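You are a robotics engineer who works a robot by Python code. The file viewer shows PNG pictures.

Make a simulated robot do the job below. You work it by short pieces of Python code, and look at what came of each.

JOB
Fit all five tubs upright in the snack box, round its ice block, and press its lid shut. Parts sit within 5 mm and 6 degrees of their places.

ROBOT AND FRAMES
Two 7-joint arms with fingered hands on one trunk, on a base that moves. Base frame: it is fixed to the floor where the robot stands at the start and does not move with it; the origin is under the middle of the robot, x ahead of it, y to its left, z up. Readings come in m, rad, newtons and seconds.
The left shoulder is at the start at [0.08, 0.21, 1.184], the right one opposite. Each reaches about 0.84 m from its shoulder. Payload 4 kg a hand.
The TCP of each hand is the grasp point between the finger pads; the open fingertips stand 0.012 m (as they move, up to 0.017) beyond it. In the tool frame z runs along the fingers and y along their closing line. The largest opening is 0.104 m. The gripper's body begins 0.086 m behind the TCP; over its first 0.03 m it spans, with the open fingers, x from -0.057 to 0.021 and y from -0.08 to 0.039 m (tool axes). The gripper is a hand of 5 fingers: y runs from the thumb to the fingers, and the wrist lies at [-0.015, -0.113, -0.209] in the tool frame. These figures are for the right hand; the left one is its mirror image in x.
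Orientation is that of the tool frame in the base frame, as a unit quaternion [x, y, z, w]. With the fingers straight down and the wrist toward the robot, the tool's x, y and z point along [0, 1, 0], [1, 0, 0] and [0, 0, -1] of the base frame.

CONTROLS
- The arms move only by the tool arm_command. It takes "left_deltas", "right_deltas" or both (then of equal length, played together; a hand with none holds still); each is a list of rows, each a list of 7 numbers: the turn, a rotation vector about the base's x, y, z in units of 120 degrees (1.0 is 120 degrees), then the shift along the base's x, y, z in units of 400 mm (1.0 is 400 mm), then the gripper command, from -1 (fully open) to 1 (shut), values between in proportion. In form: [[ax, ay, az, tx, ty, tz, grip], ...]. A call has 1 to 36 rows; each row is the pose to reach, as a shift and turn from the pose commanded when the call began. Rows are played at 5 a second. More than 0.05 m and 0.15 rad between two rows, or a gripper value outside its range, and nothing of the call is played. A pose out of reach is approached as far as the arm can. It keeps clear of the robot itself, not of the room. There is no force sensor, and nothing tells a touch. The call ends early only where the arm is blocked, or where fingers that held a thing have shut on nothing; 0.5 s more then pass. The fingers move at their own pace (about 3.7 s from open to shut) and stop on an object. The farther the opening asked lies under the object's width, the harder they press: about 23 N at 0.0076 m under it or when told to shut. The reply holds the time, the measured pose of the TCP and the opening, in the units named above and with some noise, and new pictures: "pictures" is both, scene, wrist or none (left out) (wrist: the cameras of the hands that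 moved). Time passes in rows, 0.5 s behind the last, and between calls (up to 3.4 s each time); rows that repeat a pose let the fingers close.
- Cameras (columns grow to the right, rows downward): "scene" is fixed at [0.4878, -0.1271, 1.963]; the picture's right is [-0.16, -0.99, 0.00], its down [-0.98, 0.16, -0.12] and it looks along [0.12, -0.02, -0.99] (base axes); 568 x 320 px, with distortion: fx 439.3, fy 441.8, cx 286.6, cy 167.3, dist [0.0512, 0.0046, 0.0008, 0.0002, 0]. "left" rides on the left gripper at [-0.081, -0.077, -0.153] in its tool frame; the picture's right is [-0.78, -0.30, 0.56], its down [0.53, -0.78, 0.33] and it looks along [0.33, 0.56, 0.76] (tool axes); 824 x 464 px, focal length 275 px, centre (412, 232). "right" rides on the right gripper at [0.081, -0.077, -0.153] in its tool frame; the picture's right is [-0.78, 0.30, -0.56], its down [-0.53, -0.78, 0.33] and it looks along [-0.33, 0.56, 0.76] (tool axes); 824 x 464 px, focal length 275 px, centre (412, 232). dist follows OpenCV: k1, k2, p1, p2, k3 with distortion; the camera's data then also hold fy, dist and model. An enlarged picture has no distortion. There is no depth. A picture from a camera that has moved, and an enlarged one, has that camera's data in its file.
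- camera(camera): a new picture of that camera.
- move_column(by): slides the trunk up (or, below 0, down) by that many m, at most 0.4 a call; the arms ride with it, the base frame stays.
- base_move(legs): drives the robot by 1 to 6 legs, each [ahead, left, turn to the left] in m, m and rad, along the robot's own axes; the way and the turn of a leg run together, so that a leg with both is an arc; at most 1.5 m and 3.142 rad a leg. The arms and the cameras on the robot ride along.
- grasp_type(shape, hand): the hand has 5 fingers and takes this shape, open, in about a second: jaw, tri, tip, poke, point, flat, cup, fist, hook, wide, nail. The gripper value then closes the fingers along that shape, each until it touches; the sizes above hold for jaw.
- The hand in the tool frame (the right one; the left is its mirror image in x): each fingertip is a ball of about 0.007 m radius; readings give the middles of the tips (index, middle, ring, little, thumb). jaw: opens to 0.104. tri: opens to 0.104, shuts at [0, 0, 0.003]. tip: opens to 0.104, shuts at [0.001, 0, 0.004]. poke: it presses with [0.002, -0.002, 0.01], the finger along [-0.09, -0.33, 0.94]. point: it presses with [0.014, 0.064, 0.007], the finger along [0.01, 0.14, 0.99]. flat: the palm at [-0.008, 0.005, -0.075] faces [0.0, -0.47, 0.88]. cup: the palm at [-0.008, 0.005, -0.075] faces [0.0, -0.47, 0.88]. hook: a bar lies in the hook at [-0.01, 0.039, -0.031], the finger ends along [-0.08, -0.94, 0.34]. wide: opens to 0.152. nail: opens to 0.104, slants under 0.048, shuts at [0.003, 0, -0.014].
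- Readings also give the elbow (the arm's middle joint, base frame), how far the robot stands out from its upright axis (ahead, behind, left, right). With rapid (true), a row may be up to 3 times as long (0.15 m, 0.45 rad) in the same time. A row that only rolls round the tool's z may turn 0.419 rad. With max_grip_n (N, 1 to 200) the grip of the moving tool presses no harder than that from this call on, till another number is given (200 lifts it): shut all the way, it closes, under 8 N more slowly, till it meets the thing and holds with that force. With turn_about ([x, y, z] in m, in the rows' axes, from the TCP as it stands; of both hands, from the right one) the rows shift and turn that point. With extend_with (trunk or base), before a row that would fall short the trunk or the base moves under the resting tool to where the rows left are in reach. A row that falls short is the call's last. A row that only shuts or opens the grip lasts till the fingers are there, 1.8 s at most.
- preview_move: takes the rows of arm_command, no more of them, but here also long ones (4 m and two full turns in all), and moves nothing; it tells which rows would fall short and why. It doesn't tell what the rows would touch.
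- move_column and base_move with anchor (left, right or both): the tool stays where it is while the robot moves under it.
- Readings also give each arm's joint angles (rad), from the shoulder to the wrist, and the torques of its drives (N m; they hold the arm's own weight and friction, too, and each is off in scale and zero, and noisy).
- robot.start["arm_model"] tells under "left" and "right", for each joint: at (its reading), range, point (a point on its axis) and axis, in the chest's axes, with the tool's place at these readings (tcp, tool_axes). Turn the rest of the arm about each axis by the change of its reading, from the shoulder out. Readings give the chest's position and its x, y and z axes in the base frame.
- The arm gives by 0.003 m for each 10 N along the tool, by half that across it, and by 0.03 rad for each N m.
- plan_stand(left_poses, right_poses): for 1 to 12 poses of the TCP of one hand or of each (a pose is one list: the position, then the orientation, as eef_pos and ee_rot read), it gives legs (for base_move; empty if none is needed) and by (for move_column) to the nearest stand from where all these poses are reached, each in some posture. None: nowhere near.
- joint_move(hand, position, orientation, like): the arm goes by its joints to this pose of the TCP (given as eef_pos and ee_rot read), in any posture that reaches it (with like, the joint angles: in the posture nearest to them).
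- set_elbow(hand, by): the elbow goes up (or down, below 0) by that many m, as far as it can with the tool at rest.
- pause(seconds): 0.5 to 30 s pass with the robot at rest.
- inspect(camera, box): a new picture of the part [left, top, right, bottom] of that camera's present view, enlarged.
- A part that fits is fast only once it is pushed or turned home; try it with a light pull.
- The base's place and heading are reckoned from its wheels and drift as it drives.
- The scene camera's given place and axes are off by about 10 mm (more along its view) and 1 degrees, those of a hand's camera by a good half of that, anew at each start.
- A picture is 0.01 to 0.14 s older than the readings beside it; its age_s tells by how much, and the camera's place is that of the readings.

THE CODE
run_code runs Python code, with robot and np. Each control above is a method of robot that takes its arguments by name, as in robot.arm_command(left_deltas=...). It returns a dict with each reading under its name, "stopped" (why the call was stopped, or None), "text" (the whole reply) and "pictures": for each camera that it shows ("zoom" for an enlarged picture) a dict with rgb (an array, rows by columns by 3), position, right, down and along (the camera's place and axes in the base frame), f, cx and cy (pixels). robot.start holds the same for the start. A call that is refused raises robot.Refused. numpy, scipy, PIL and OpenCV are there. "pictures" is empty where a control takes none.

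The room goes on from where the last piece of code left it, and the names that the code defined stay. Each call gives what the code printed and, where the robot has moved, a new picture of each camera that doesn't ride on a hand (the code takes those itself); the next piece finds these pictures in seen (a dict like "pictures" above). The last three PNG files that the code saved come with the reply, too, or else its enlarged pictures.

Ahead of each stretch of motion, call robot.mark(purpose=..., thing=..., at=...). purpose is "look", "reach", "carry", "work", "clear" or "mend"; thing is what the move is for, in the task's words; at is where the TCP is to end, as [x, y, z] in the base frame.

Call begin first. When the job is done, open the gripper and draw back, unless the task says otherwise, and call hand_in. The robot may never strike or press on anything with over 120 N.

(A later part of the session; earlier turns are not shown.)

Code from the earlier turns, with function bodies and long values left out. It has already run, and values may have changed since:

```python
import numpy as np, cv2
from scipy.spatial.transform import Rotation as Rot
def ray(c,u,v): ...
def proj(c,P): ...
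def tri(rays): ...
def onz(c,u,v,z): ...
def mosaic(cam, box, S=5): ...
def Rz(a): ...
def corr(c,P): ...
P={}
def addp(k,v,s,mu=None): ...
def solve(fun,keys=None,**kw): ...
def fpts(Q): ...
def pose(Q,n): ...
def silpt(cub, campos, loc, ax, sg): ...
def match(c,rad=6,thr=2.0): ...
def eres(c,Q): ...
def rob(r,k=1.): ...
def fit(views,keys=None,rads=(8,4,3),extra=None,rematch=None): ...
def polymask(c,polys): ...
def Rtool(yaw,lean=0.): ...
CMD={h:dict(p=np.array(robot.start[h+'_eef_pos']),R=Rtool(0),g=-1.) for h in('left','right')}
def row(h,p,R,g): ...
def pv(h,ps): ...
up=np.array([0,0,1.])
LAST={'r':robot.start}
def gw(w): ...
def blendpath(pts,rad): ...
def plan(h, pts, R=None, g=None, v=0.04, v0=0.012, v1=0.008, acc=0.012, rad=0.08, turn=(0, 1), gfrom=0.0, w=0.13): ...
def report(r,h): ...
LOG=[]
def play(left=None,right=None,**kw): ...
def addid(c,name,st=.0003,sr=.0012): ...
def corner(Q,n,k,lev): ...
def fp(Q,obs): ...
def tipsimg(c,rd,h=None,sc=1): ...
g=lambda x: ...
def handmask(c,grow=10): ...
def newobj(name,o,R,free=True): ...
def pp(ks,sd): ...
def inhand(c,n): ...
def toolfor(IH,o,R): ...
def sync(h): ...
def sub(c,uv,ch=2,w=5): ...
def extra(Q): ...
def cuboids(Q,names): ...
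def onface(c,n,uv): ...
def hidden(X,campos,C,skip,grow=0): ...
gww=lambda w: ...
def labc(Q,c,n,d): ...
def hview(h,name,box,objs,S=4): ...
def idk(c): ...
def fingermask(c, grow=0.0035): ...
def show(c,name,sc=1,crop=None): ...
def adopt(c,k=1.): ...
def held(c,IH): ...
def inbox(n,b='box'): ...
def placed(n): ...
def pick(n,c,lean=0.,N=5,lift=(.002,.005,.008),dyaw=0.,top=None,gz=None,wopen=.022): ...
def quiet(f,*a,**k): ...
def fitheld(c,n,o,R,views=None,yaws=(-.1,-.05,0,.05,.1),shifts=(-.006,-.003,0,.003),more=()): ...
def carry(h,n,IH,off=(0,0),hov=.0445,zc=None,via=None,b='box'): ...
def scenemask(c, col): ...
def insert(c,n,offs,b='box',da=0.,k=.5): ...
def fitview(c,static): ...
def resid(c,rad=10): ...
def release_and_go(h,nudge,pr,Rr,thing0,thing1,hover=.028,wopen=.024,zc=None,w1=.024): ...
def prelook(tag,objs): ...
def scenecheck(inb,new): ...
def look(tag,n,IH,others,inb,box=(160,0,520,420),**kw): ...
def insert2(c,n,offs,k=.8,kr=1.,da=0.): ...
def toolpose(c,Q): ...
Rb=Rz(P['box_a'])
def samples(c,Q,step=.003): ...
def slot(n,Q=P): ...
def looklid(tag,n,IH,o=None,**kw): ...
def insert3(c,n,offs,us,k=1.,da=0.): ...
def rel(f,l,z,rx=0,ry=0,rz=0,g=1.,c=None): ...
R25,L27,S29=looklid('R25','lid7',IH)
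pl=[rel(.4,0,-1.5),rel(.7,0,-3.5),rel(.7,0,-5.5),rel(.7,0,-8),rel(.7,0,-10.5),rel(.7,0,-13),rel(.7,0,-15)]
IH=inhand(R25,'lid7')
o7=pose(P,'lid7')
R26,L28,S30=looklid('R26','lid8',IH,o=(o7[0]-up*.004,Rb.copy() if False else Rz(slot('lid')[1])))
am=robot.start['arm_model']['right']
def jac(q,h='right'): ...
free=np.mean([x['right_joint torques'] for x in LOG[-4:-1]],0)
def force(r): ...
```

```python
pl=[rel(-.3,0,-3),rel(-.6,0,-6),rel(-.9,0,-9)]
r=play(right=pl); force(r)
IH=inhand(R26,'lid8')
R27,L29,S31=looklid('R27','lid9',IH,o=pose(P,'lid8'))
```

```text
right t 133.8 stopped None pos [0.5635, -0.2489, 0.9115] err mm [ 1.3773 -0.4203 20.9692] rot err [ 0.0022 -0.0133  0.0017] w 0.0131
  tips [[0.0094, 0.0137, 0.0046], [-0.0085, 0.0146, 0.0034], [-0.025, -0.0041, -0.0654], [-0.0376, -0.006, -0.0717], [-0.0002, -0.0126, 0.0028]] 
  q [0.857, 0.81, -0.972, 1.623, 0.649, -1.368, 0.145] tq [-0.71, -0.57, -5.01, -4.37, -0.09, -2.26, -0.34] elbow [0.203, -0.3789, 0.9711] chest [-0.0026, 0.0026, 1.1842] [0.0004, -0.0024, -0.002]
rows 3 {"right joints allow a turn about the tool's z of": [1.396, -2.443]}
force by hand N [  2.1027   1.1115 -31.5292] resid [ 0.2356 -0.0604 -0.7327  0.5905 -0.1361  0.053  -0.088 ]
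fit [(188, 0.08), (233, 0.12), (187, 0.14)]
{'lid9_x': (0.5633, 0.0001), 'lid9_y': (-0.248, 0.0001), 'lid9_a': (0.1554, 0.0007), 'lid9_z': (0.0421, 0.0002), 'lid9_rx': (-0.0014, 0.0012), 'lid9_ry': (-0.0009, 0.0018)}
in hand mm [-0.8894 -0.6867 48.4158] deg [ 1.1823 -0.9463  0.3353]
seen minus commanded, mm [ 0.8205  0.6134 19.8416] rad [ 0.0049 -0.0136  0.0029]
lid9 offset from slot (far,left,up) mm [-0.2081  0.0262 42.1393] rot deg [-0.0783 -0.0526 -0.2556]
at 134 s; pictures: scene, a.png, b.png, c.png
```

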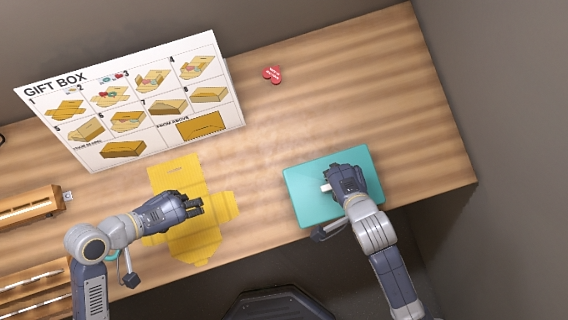

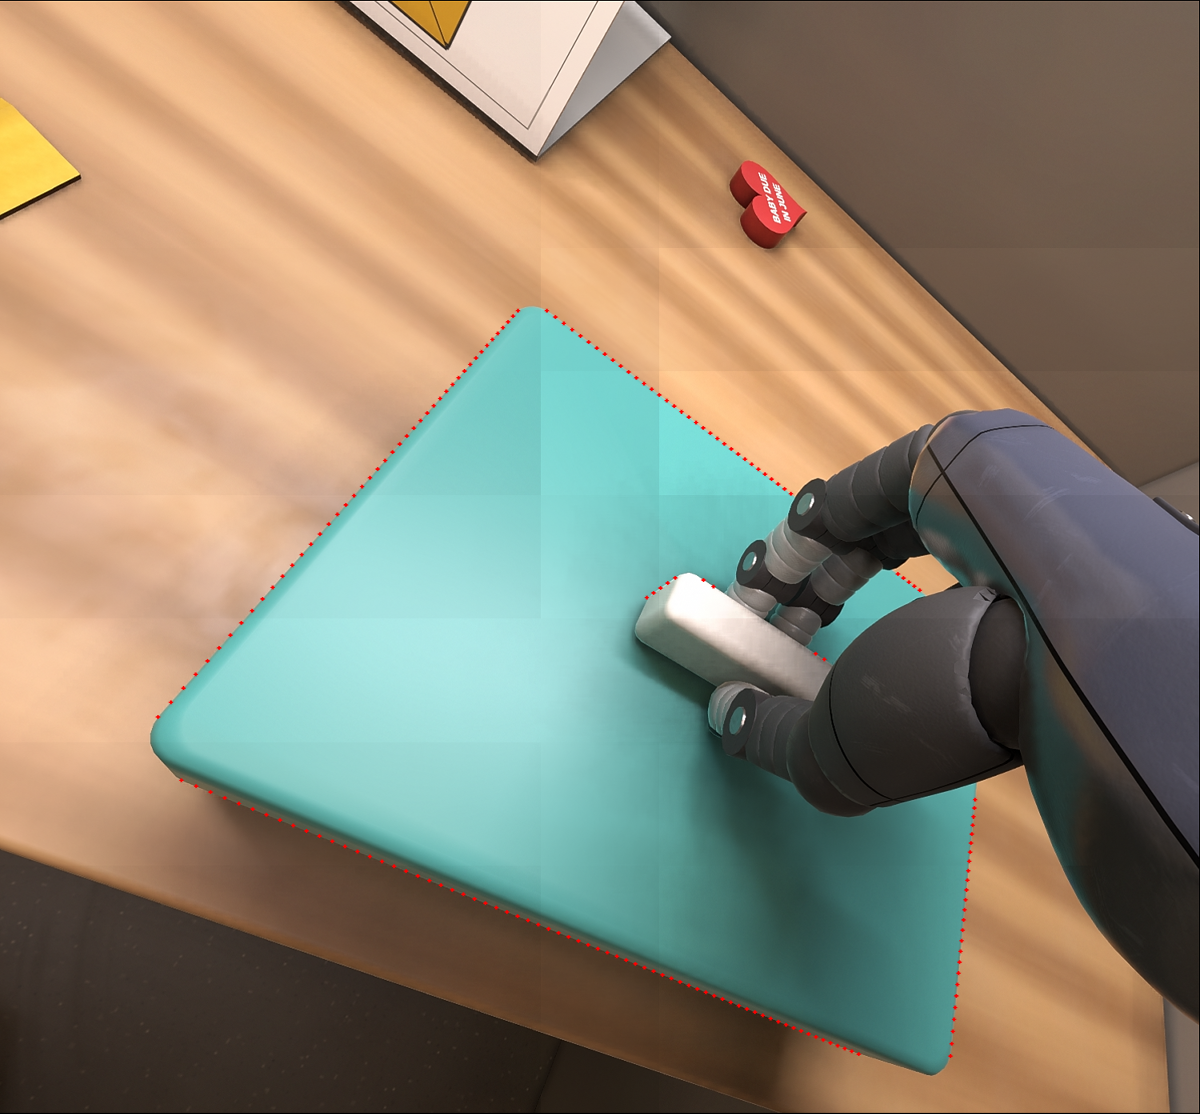

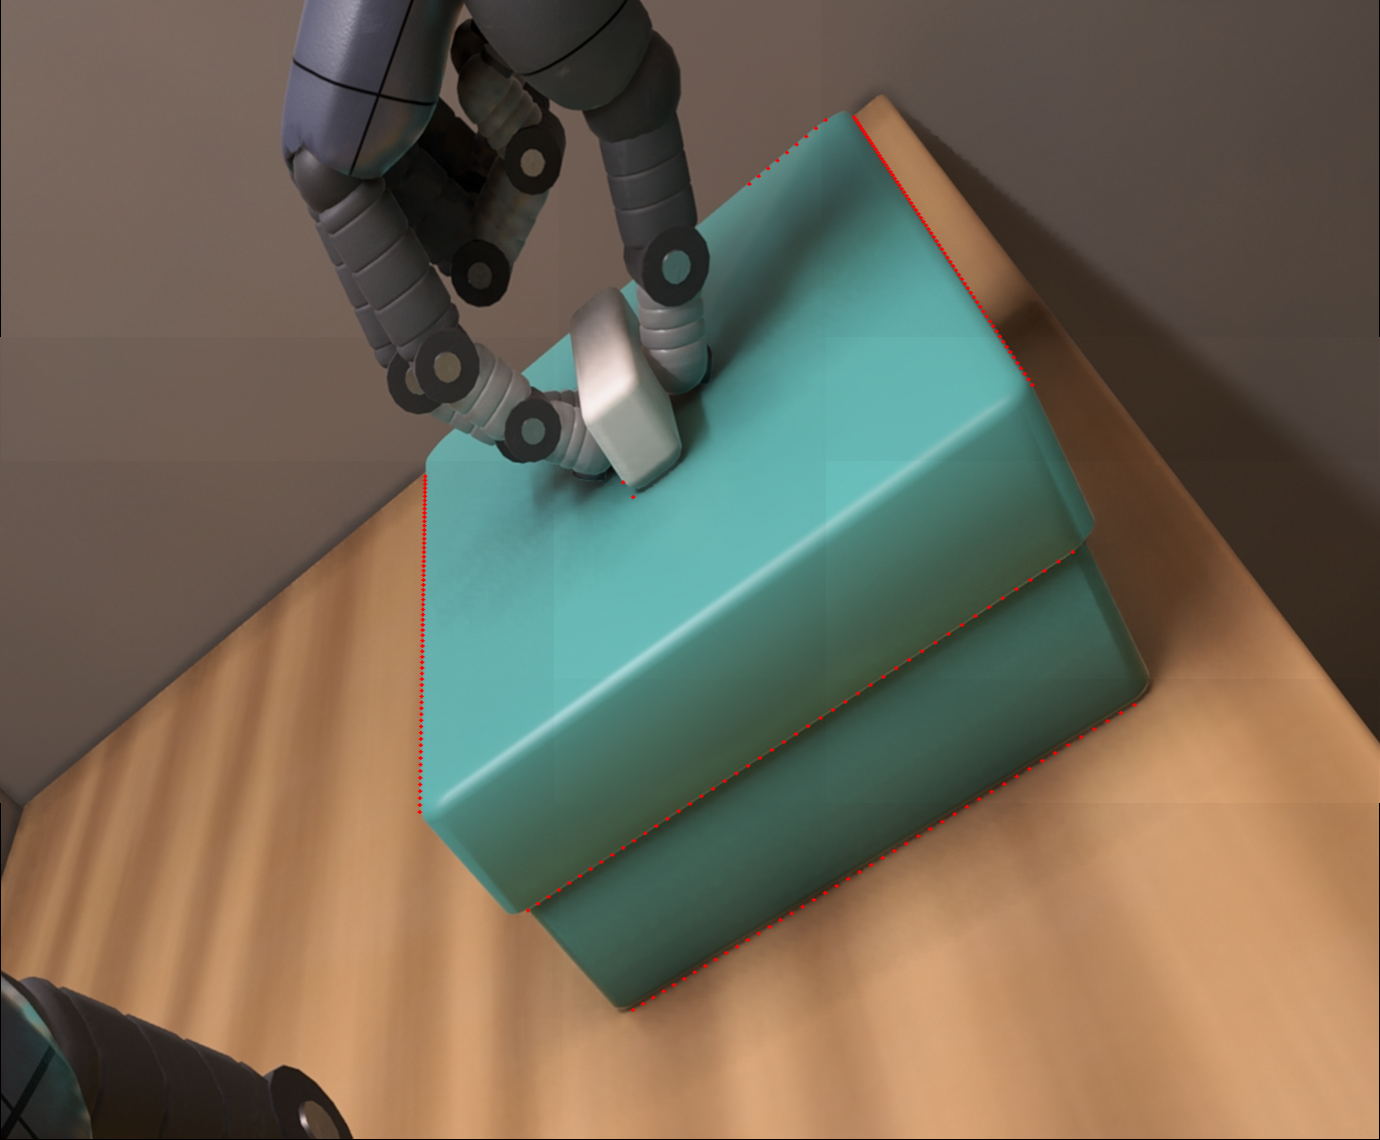

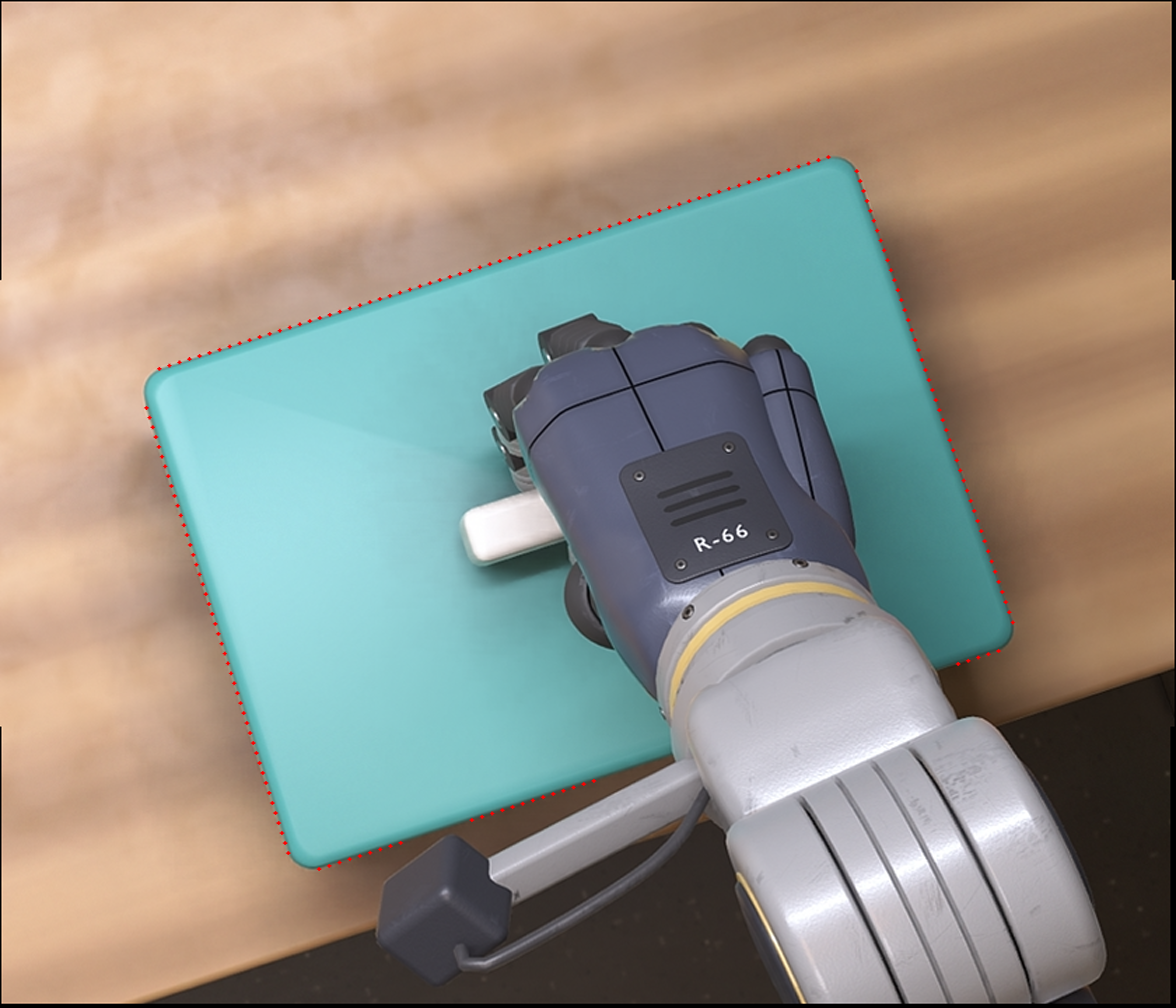

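```python
pl=[rel(-.2,0,-3),rel(-.4,0,-6),rel(-.6,0,-9)]
r=play(right=pl); force(r)
IH=inhand(R27,'lid9')
R28,L30,S32=looklid('R28','lidA',IH,o=pose(P,'lid9'))
```

```text
right t 134.5 stopped None pos [0.5613, -0.2473, 0.9092] err mm [-0.2303  1.2751 27.6692] rot err [ 0.0042 -0.0202  0.003 ] w 0.0142
  tips [[0.0091, 0.0147, 0.004], [-0.0085, 0.0146, 0.0034], [-0.025, -0.0041, -0.0654], [-0.0376, -0.006, -0.0717], [0.0001, -0.012, 0.0017]] 
  q [0.869, 0.815, -0.99, 1.625, 0.653, -1.356, 0.15] tq [-0.58, -5.59, -8.35, -7.53, -0.02, -3.5, -0.4] elbow [0.2026, -0.3813, 0.9709] chest [-0.0029, 0.0019, 1.1843] [0.0004, -0.0024, -0.002]
rows 3 {"right joints allow a turn about the tool's z of": [1.571, -2.443]}
force by hand N [  3.3452   1.7535 -44.5298] resid [ 0.7371 -0.7971 -0.7228  0.9206 -0.1821  0.1122 -0.0546]
fit [(187, 0.09), (234, 0.14), (196, 0.2)]
{'lidA_x': (0.5634, 0.0001), 'lidA_y': (-0.2479, 0.0001), 'lidA_a': (0.1556, 0.0007), 'lidA_z': (0.0422, 0.0002), 'lidA_rx': (-0.002, 0.0012), 'lidA_ry': (-0.0008, 0.0018)}
in hand mm [-0.8469 -0.1668 48.1913] deg [ 1.4227 -0.8514  0.3488]
seen minus commanded, mm [ 0.7399  0.7007 28.6669] rad [ 0.0033 -0.018   0.0033]
lidA offset from slot (far,left,up) mm [-0.1623  0.0554 42.2051] rot deg [-0.1136 -0.0462 -0.2439]
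at 135 s; pictures: scene, a.png, b.png, c.png
```

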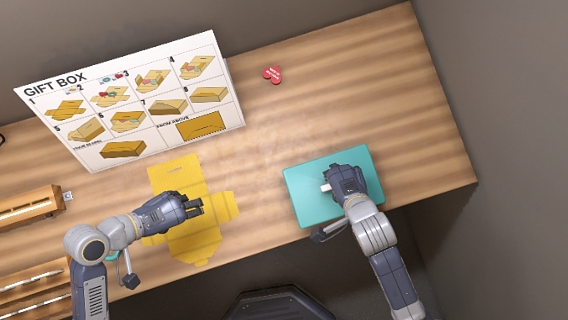

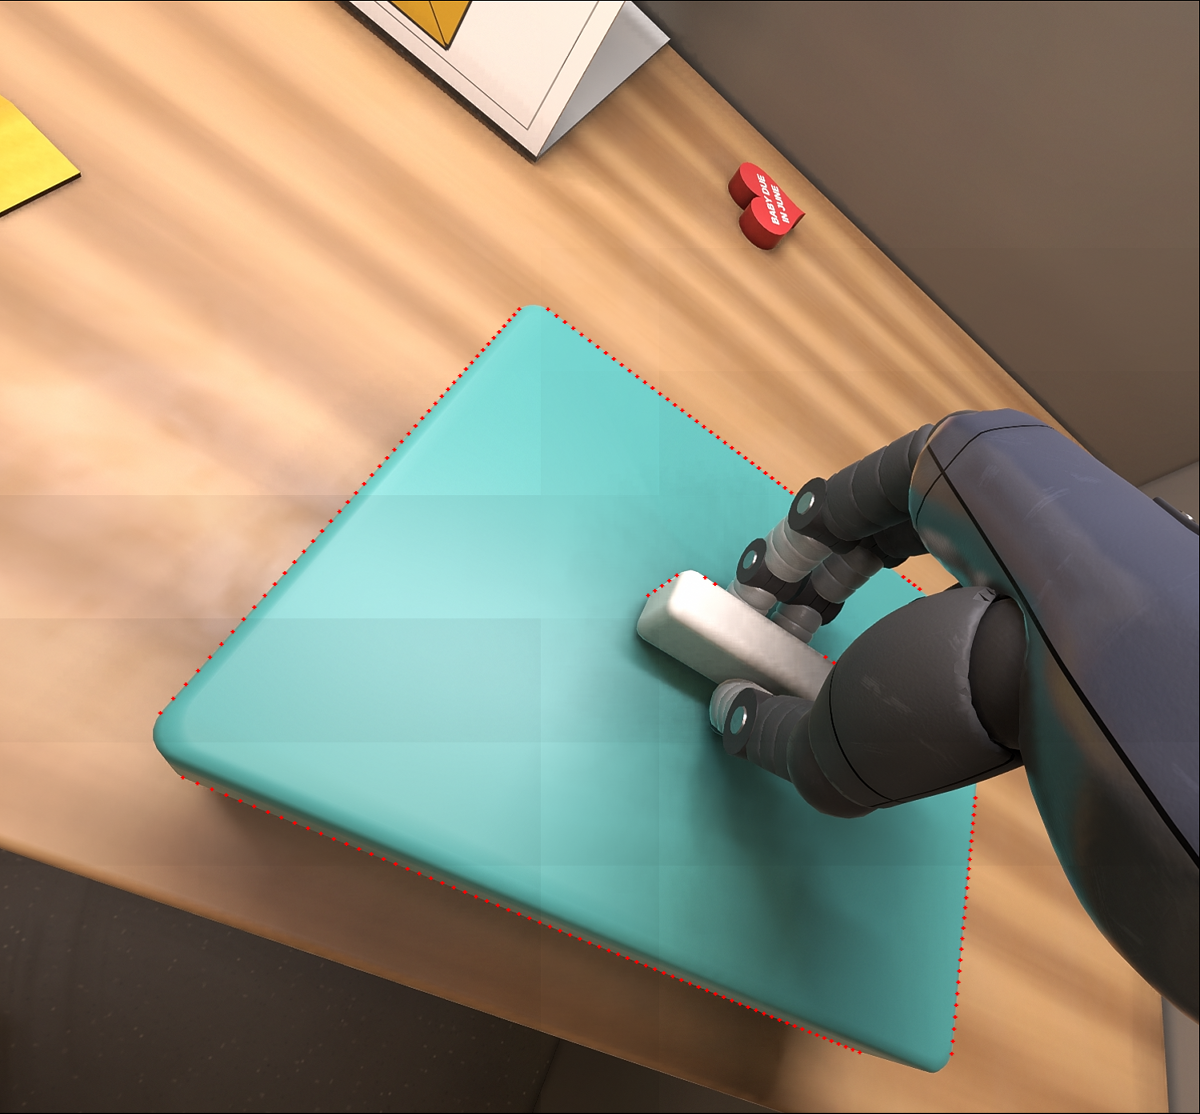

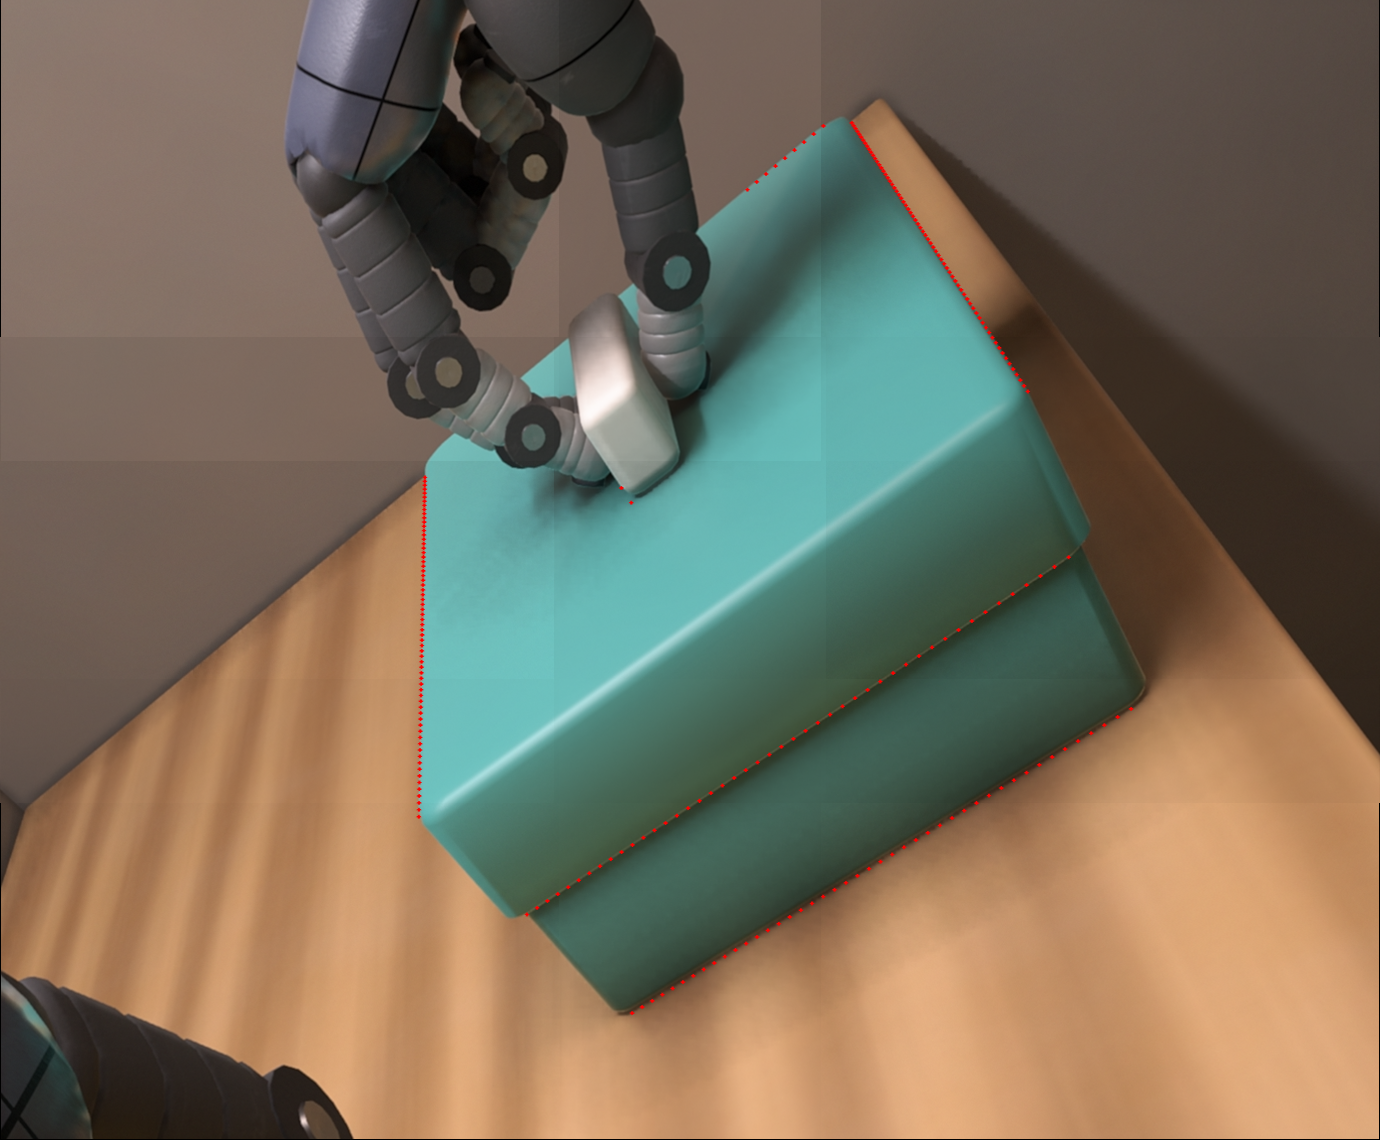

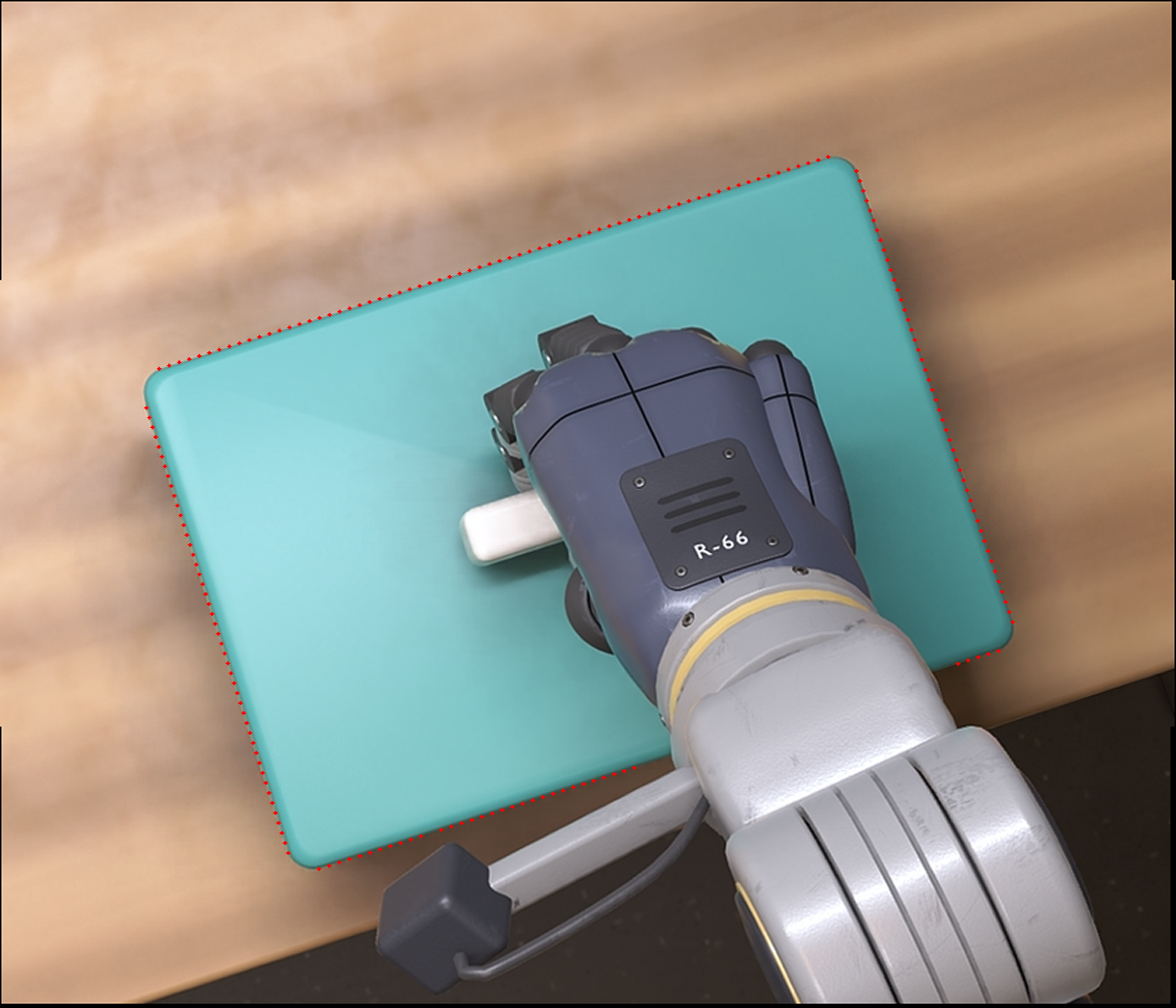

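```python
pl=[rel(.2,0,5),rel(.5,0,12),rel(.8,0,19),rel(1.1,0,25),rel(1.2,0,29),rel(1.2,0,31.5),rel(1.2,0,33.3),rel(1.2,0,34.5)]
robot.mark(purpose='work',thing='lid',at=[float(x) for x in pl[-1][0]])
r=play(right=pl); force(r)
IH=inhand(R26,'lid8')
R29,L31,S33=looklid('R29','lidC',IH,o=pose(P,'lidA'))
```

```text
right t 136.2 stopped None pos [0.5624, -0.2492, 0.9153] err mm [-0.3151 -0.8158 -0.7308] rot err [ 0.0026 -0.0005  0.0031] w 0.0113
  tips [[0.0083, 0.0146, 0.0043], [-0.0094, 0.0139, 0.0047], [-0.025, -0.0041, -0.0654], [-0.0376, -0.006, -0.0717], [-0.0003, -0.014, 0.0031]] 
  q [0.859, 0.831, -0.974, 1.641, 0.661, -1.398, 0.164] tq [0.01, 12.19, 4.67, 5.61, -0.03, 1.47, 0.07] elbow [0.2053, -0.3841, 0.9732] chest [0.005, -0.0007, 1.1832] [0.0004, -0.0024, -0.002]
rows 8 {"right joints allow a turn about the tool's z of": [2.967, -2.269]}
force by hand N [-1.3039 -0.0778  6.3294] resid [ 0.2212 -0.0489 -0.2427  0.1874 -0.0363  0.0226  0.0168]
fit [(187, 0.04), (236, 0.12), (179, 0.11)]
{'lidC_x': (0.5633, 0.0001), 'lidC_y': (-0.248, 0.0001), 'lidC_a': (0.1551, 0.0007), 'lidC_z': (0.042, 0.0002), 'lidC_rx': (-0.0016, 0.0012), 'lidC_ry': (0.0007, 0.0018)}
in hand mm [-0.8966 -0.191  52.3228] deg [ 0.4993 -0.9789  0.3134]
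seen minus commanded, mm [ 0.3461  0.4674 -1.8459] rad [ 0.0031 -0.0001  0.0023]
lidC offset from slot (far,left,up) mm [-0.2308  0.0299 42.0487] rot deg [-0.0903  0.0427 -0.2687]
at 136 s; pictures: scene, a.png, b.png, c.png
```

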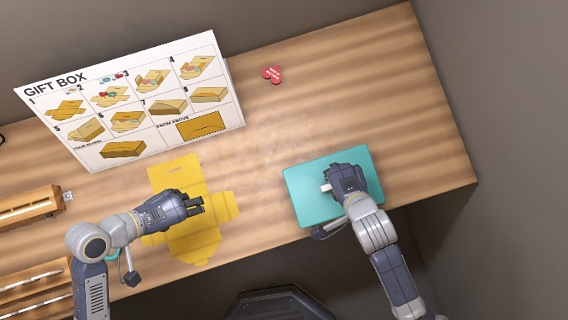

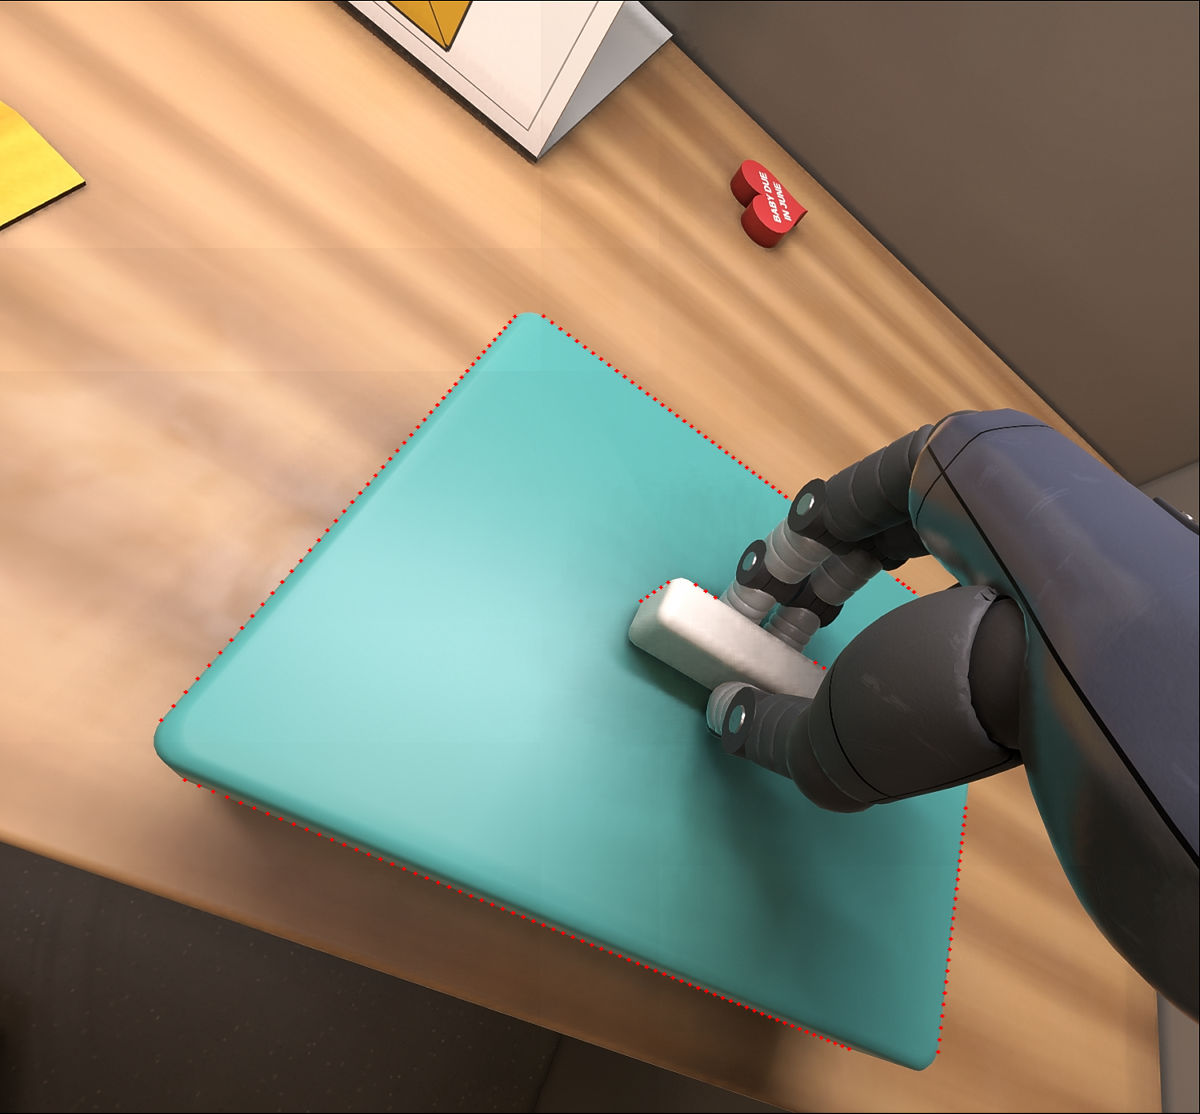

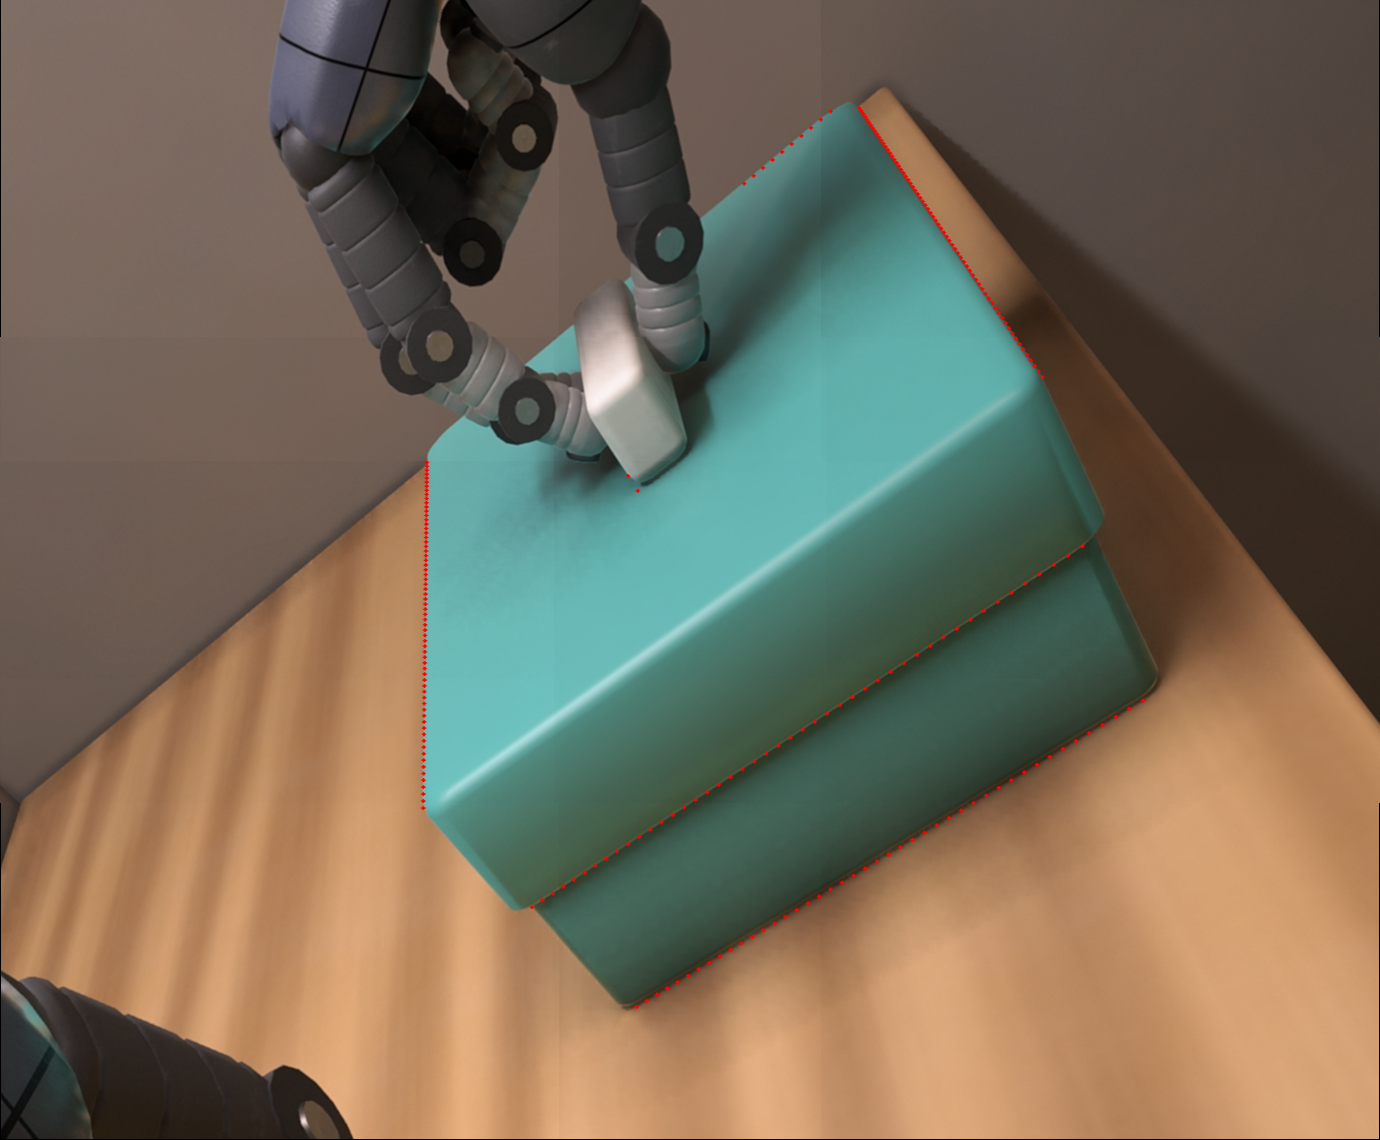

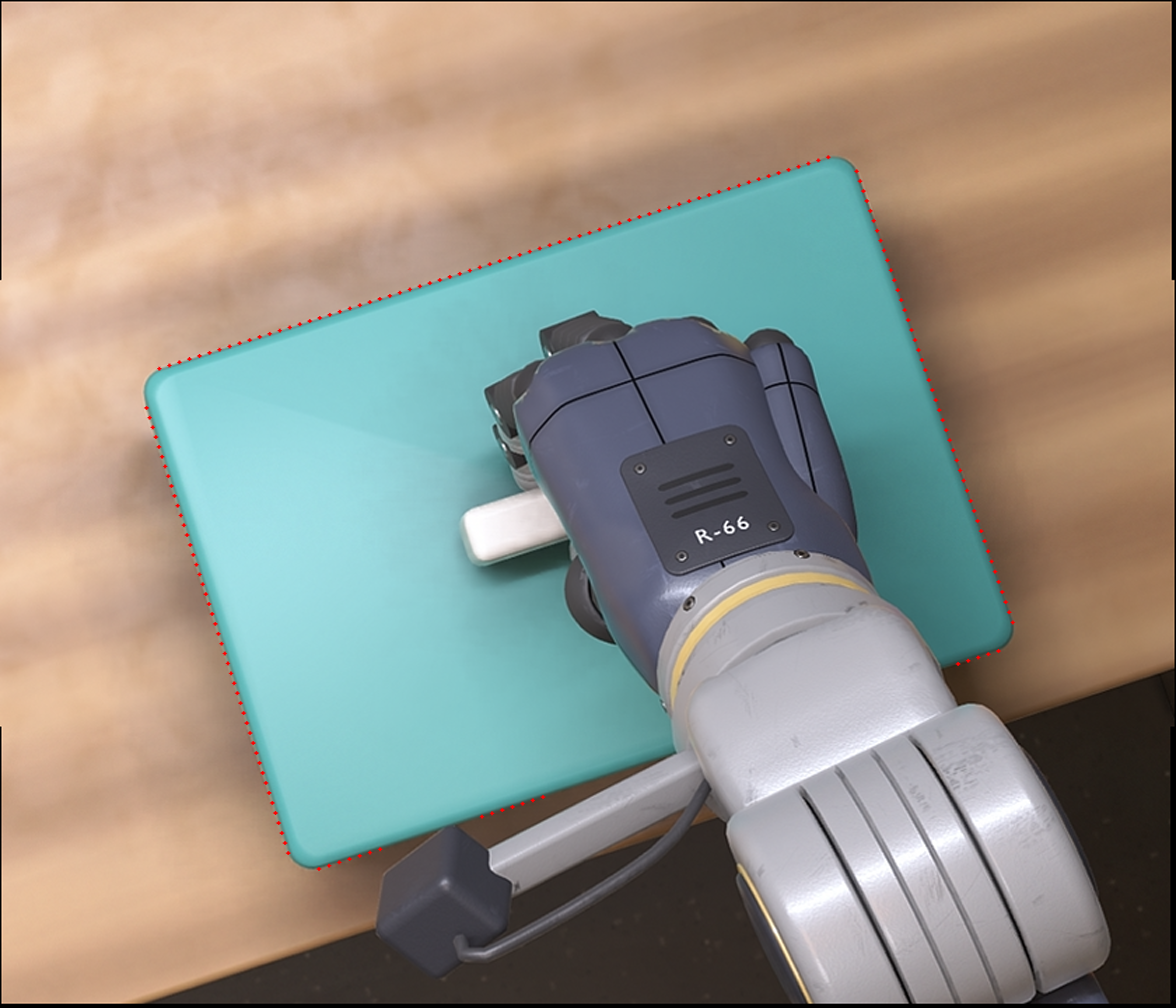

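```python
c=dict(CMD['right']); g=gw(.05)
end=c['p']+Rb@np.array([-.07,0,.13])
pre=[rel(0,0,-1,g=gw(.03))]
pl=plan('right',[c['p']+up*.07,end],g=g,v=.03,v0=.008,rad=.04)
print(pv('right',[(pl[-1][0],pl[-1][1])]))
robot.mark(purpose='clear',thing='lid',at=[float(x) for x in end])
r=play(right=pre+pl)
R30,L32,S34=looklid('R30','lidD',IH,o=pose(P,'lidC'))
```

```text
right every row is in reach
right fingertips at the last pose, as now bent (base frame): [[0.506, -0.248, 1.042], [0.509, -0.266, 1.041], [0.493, -0.286, 1.111], [0.493, -0.298, 1.117], [0.481, -0.262, 1.043]]
{'stopped': None, 'text': 'every row is in reach\nright fingertips at the last pose, as now bent (base frame): [[0.506, -0.248, 1.042], [0.509, -0.266, 1.041], [0.493, -0.286, 1.111], [0.493, -0.298, 1.117], [0.481, -0.262, 1.043]]', 'every row is in reach': '', 'right fingertips at the last pose, as now bent (base frame)': [[0.506, -0.248, 1.042], [0.509, -0.266, 1.041], [0.493, -0.286, 1.111], [0.493, -0.298, 1.117], [0.481, -0.262, 1.043]], 'pictures': {}}
right t 138.2 stopped None pos [0.4963, -0.2588, 1.0475] err mm [2.6928 0.7241 1.4692] rot err [ 0.0016 -0.0048  0.0002] w 0.0483
  tips [[0.0086, 0.0314, 0.0038], [-0.0094, 0.033, 0.0039], [-0.0242, -0.0074, -0.0542], [-0.0372, -0.0091, -0.0615], [-0.0004, -0.033, 0.0032]] 
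  q [0.892, 1.07, -0.766, 1.887, 0.909, -1.792, 0.3] tq [-0.58, 10.55, 2.9, 0.8, -0.1, 0.7, -0.01] elbow [0.2304, -0.4184, 1.0257] chest [0.0022, -0.0003, 1.1832] [0.0004, -0.0024, -0.002]
rows 8 {"right joints allow a turn about the tool's z of": [1.396, -2.443]}
fit [(273, 0.14), (296, 0.2), (186, 0.21)]
{'lidD_x': (0.5633, 0.0001), 'lidD_y': (-0.2479, 0.0001), 'lidD_a': (0.1546, 0.0008), 'lidD_z': (0.0426, 0.0002), 'lidD_rx': (-0.0044, 0.0011), 'lidD_ry': (0.0005, 0.0016)}
in hand mm [ -2.3481  67.0419 187.0567] deg [ 0.7016 -1.009   0.2836]
seen minus commanded, mm [1.3178 0.5211 2.6032] rad [ 0.0015 -0.0042  0.0012]
lidD offset from slot (far,left,up) mm [-0.2444  0.1116 42.5615] rot deg [-0.2504  0.0268 -0.302 ]
at 138 s; pictures: scene, a.png, b.png, c.png
```

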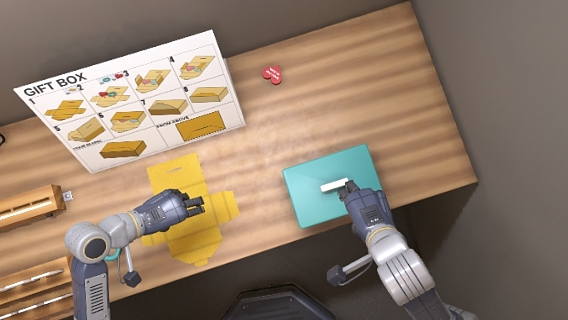

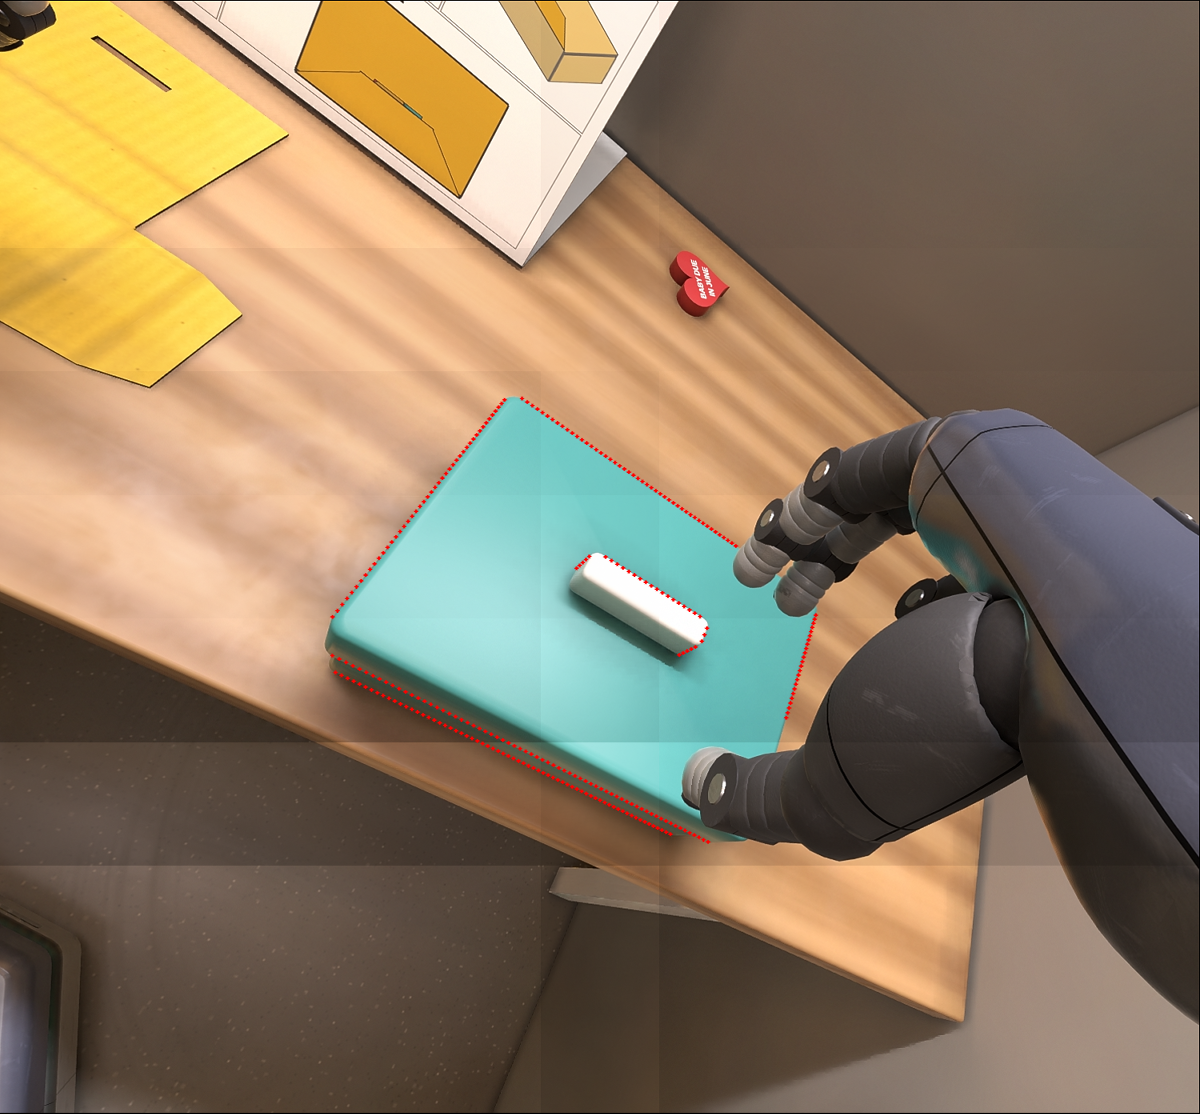

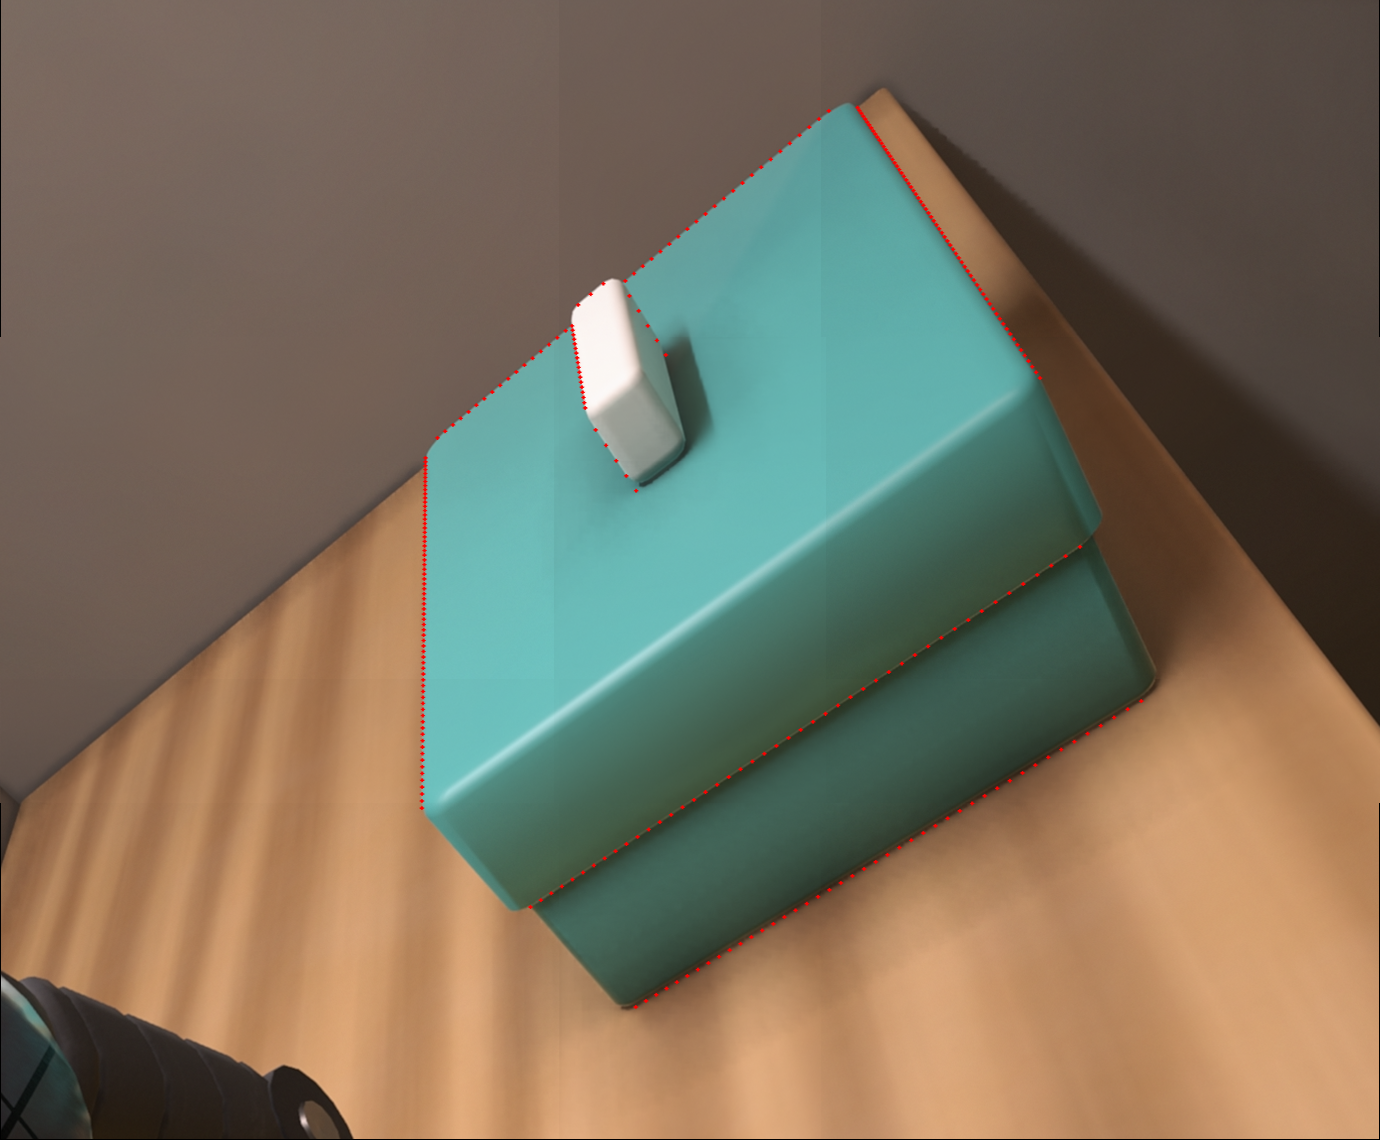

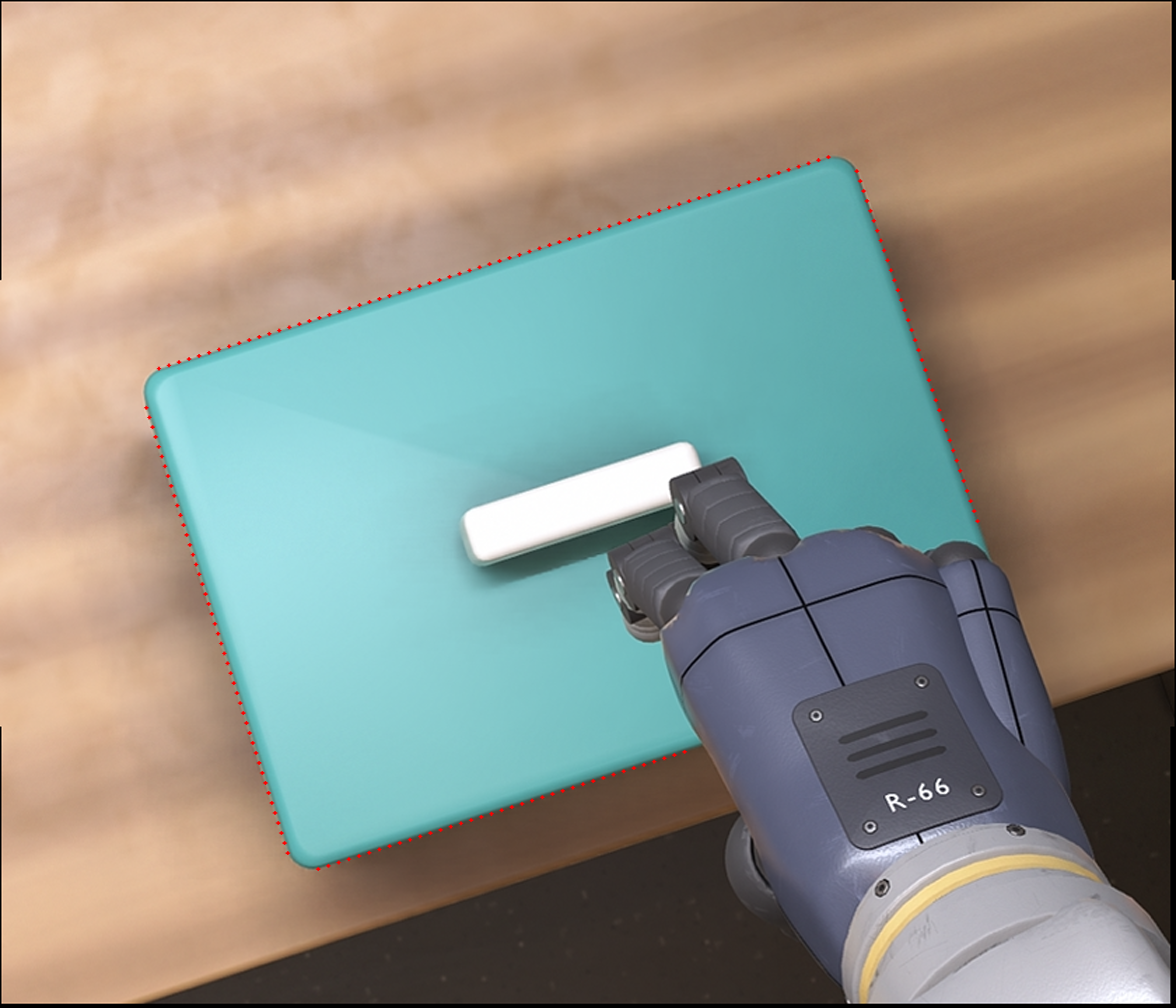

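Request:
hand_in()

```text
Handed in.
```

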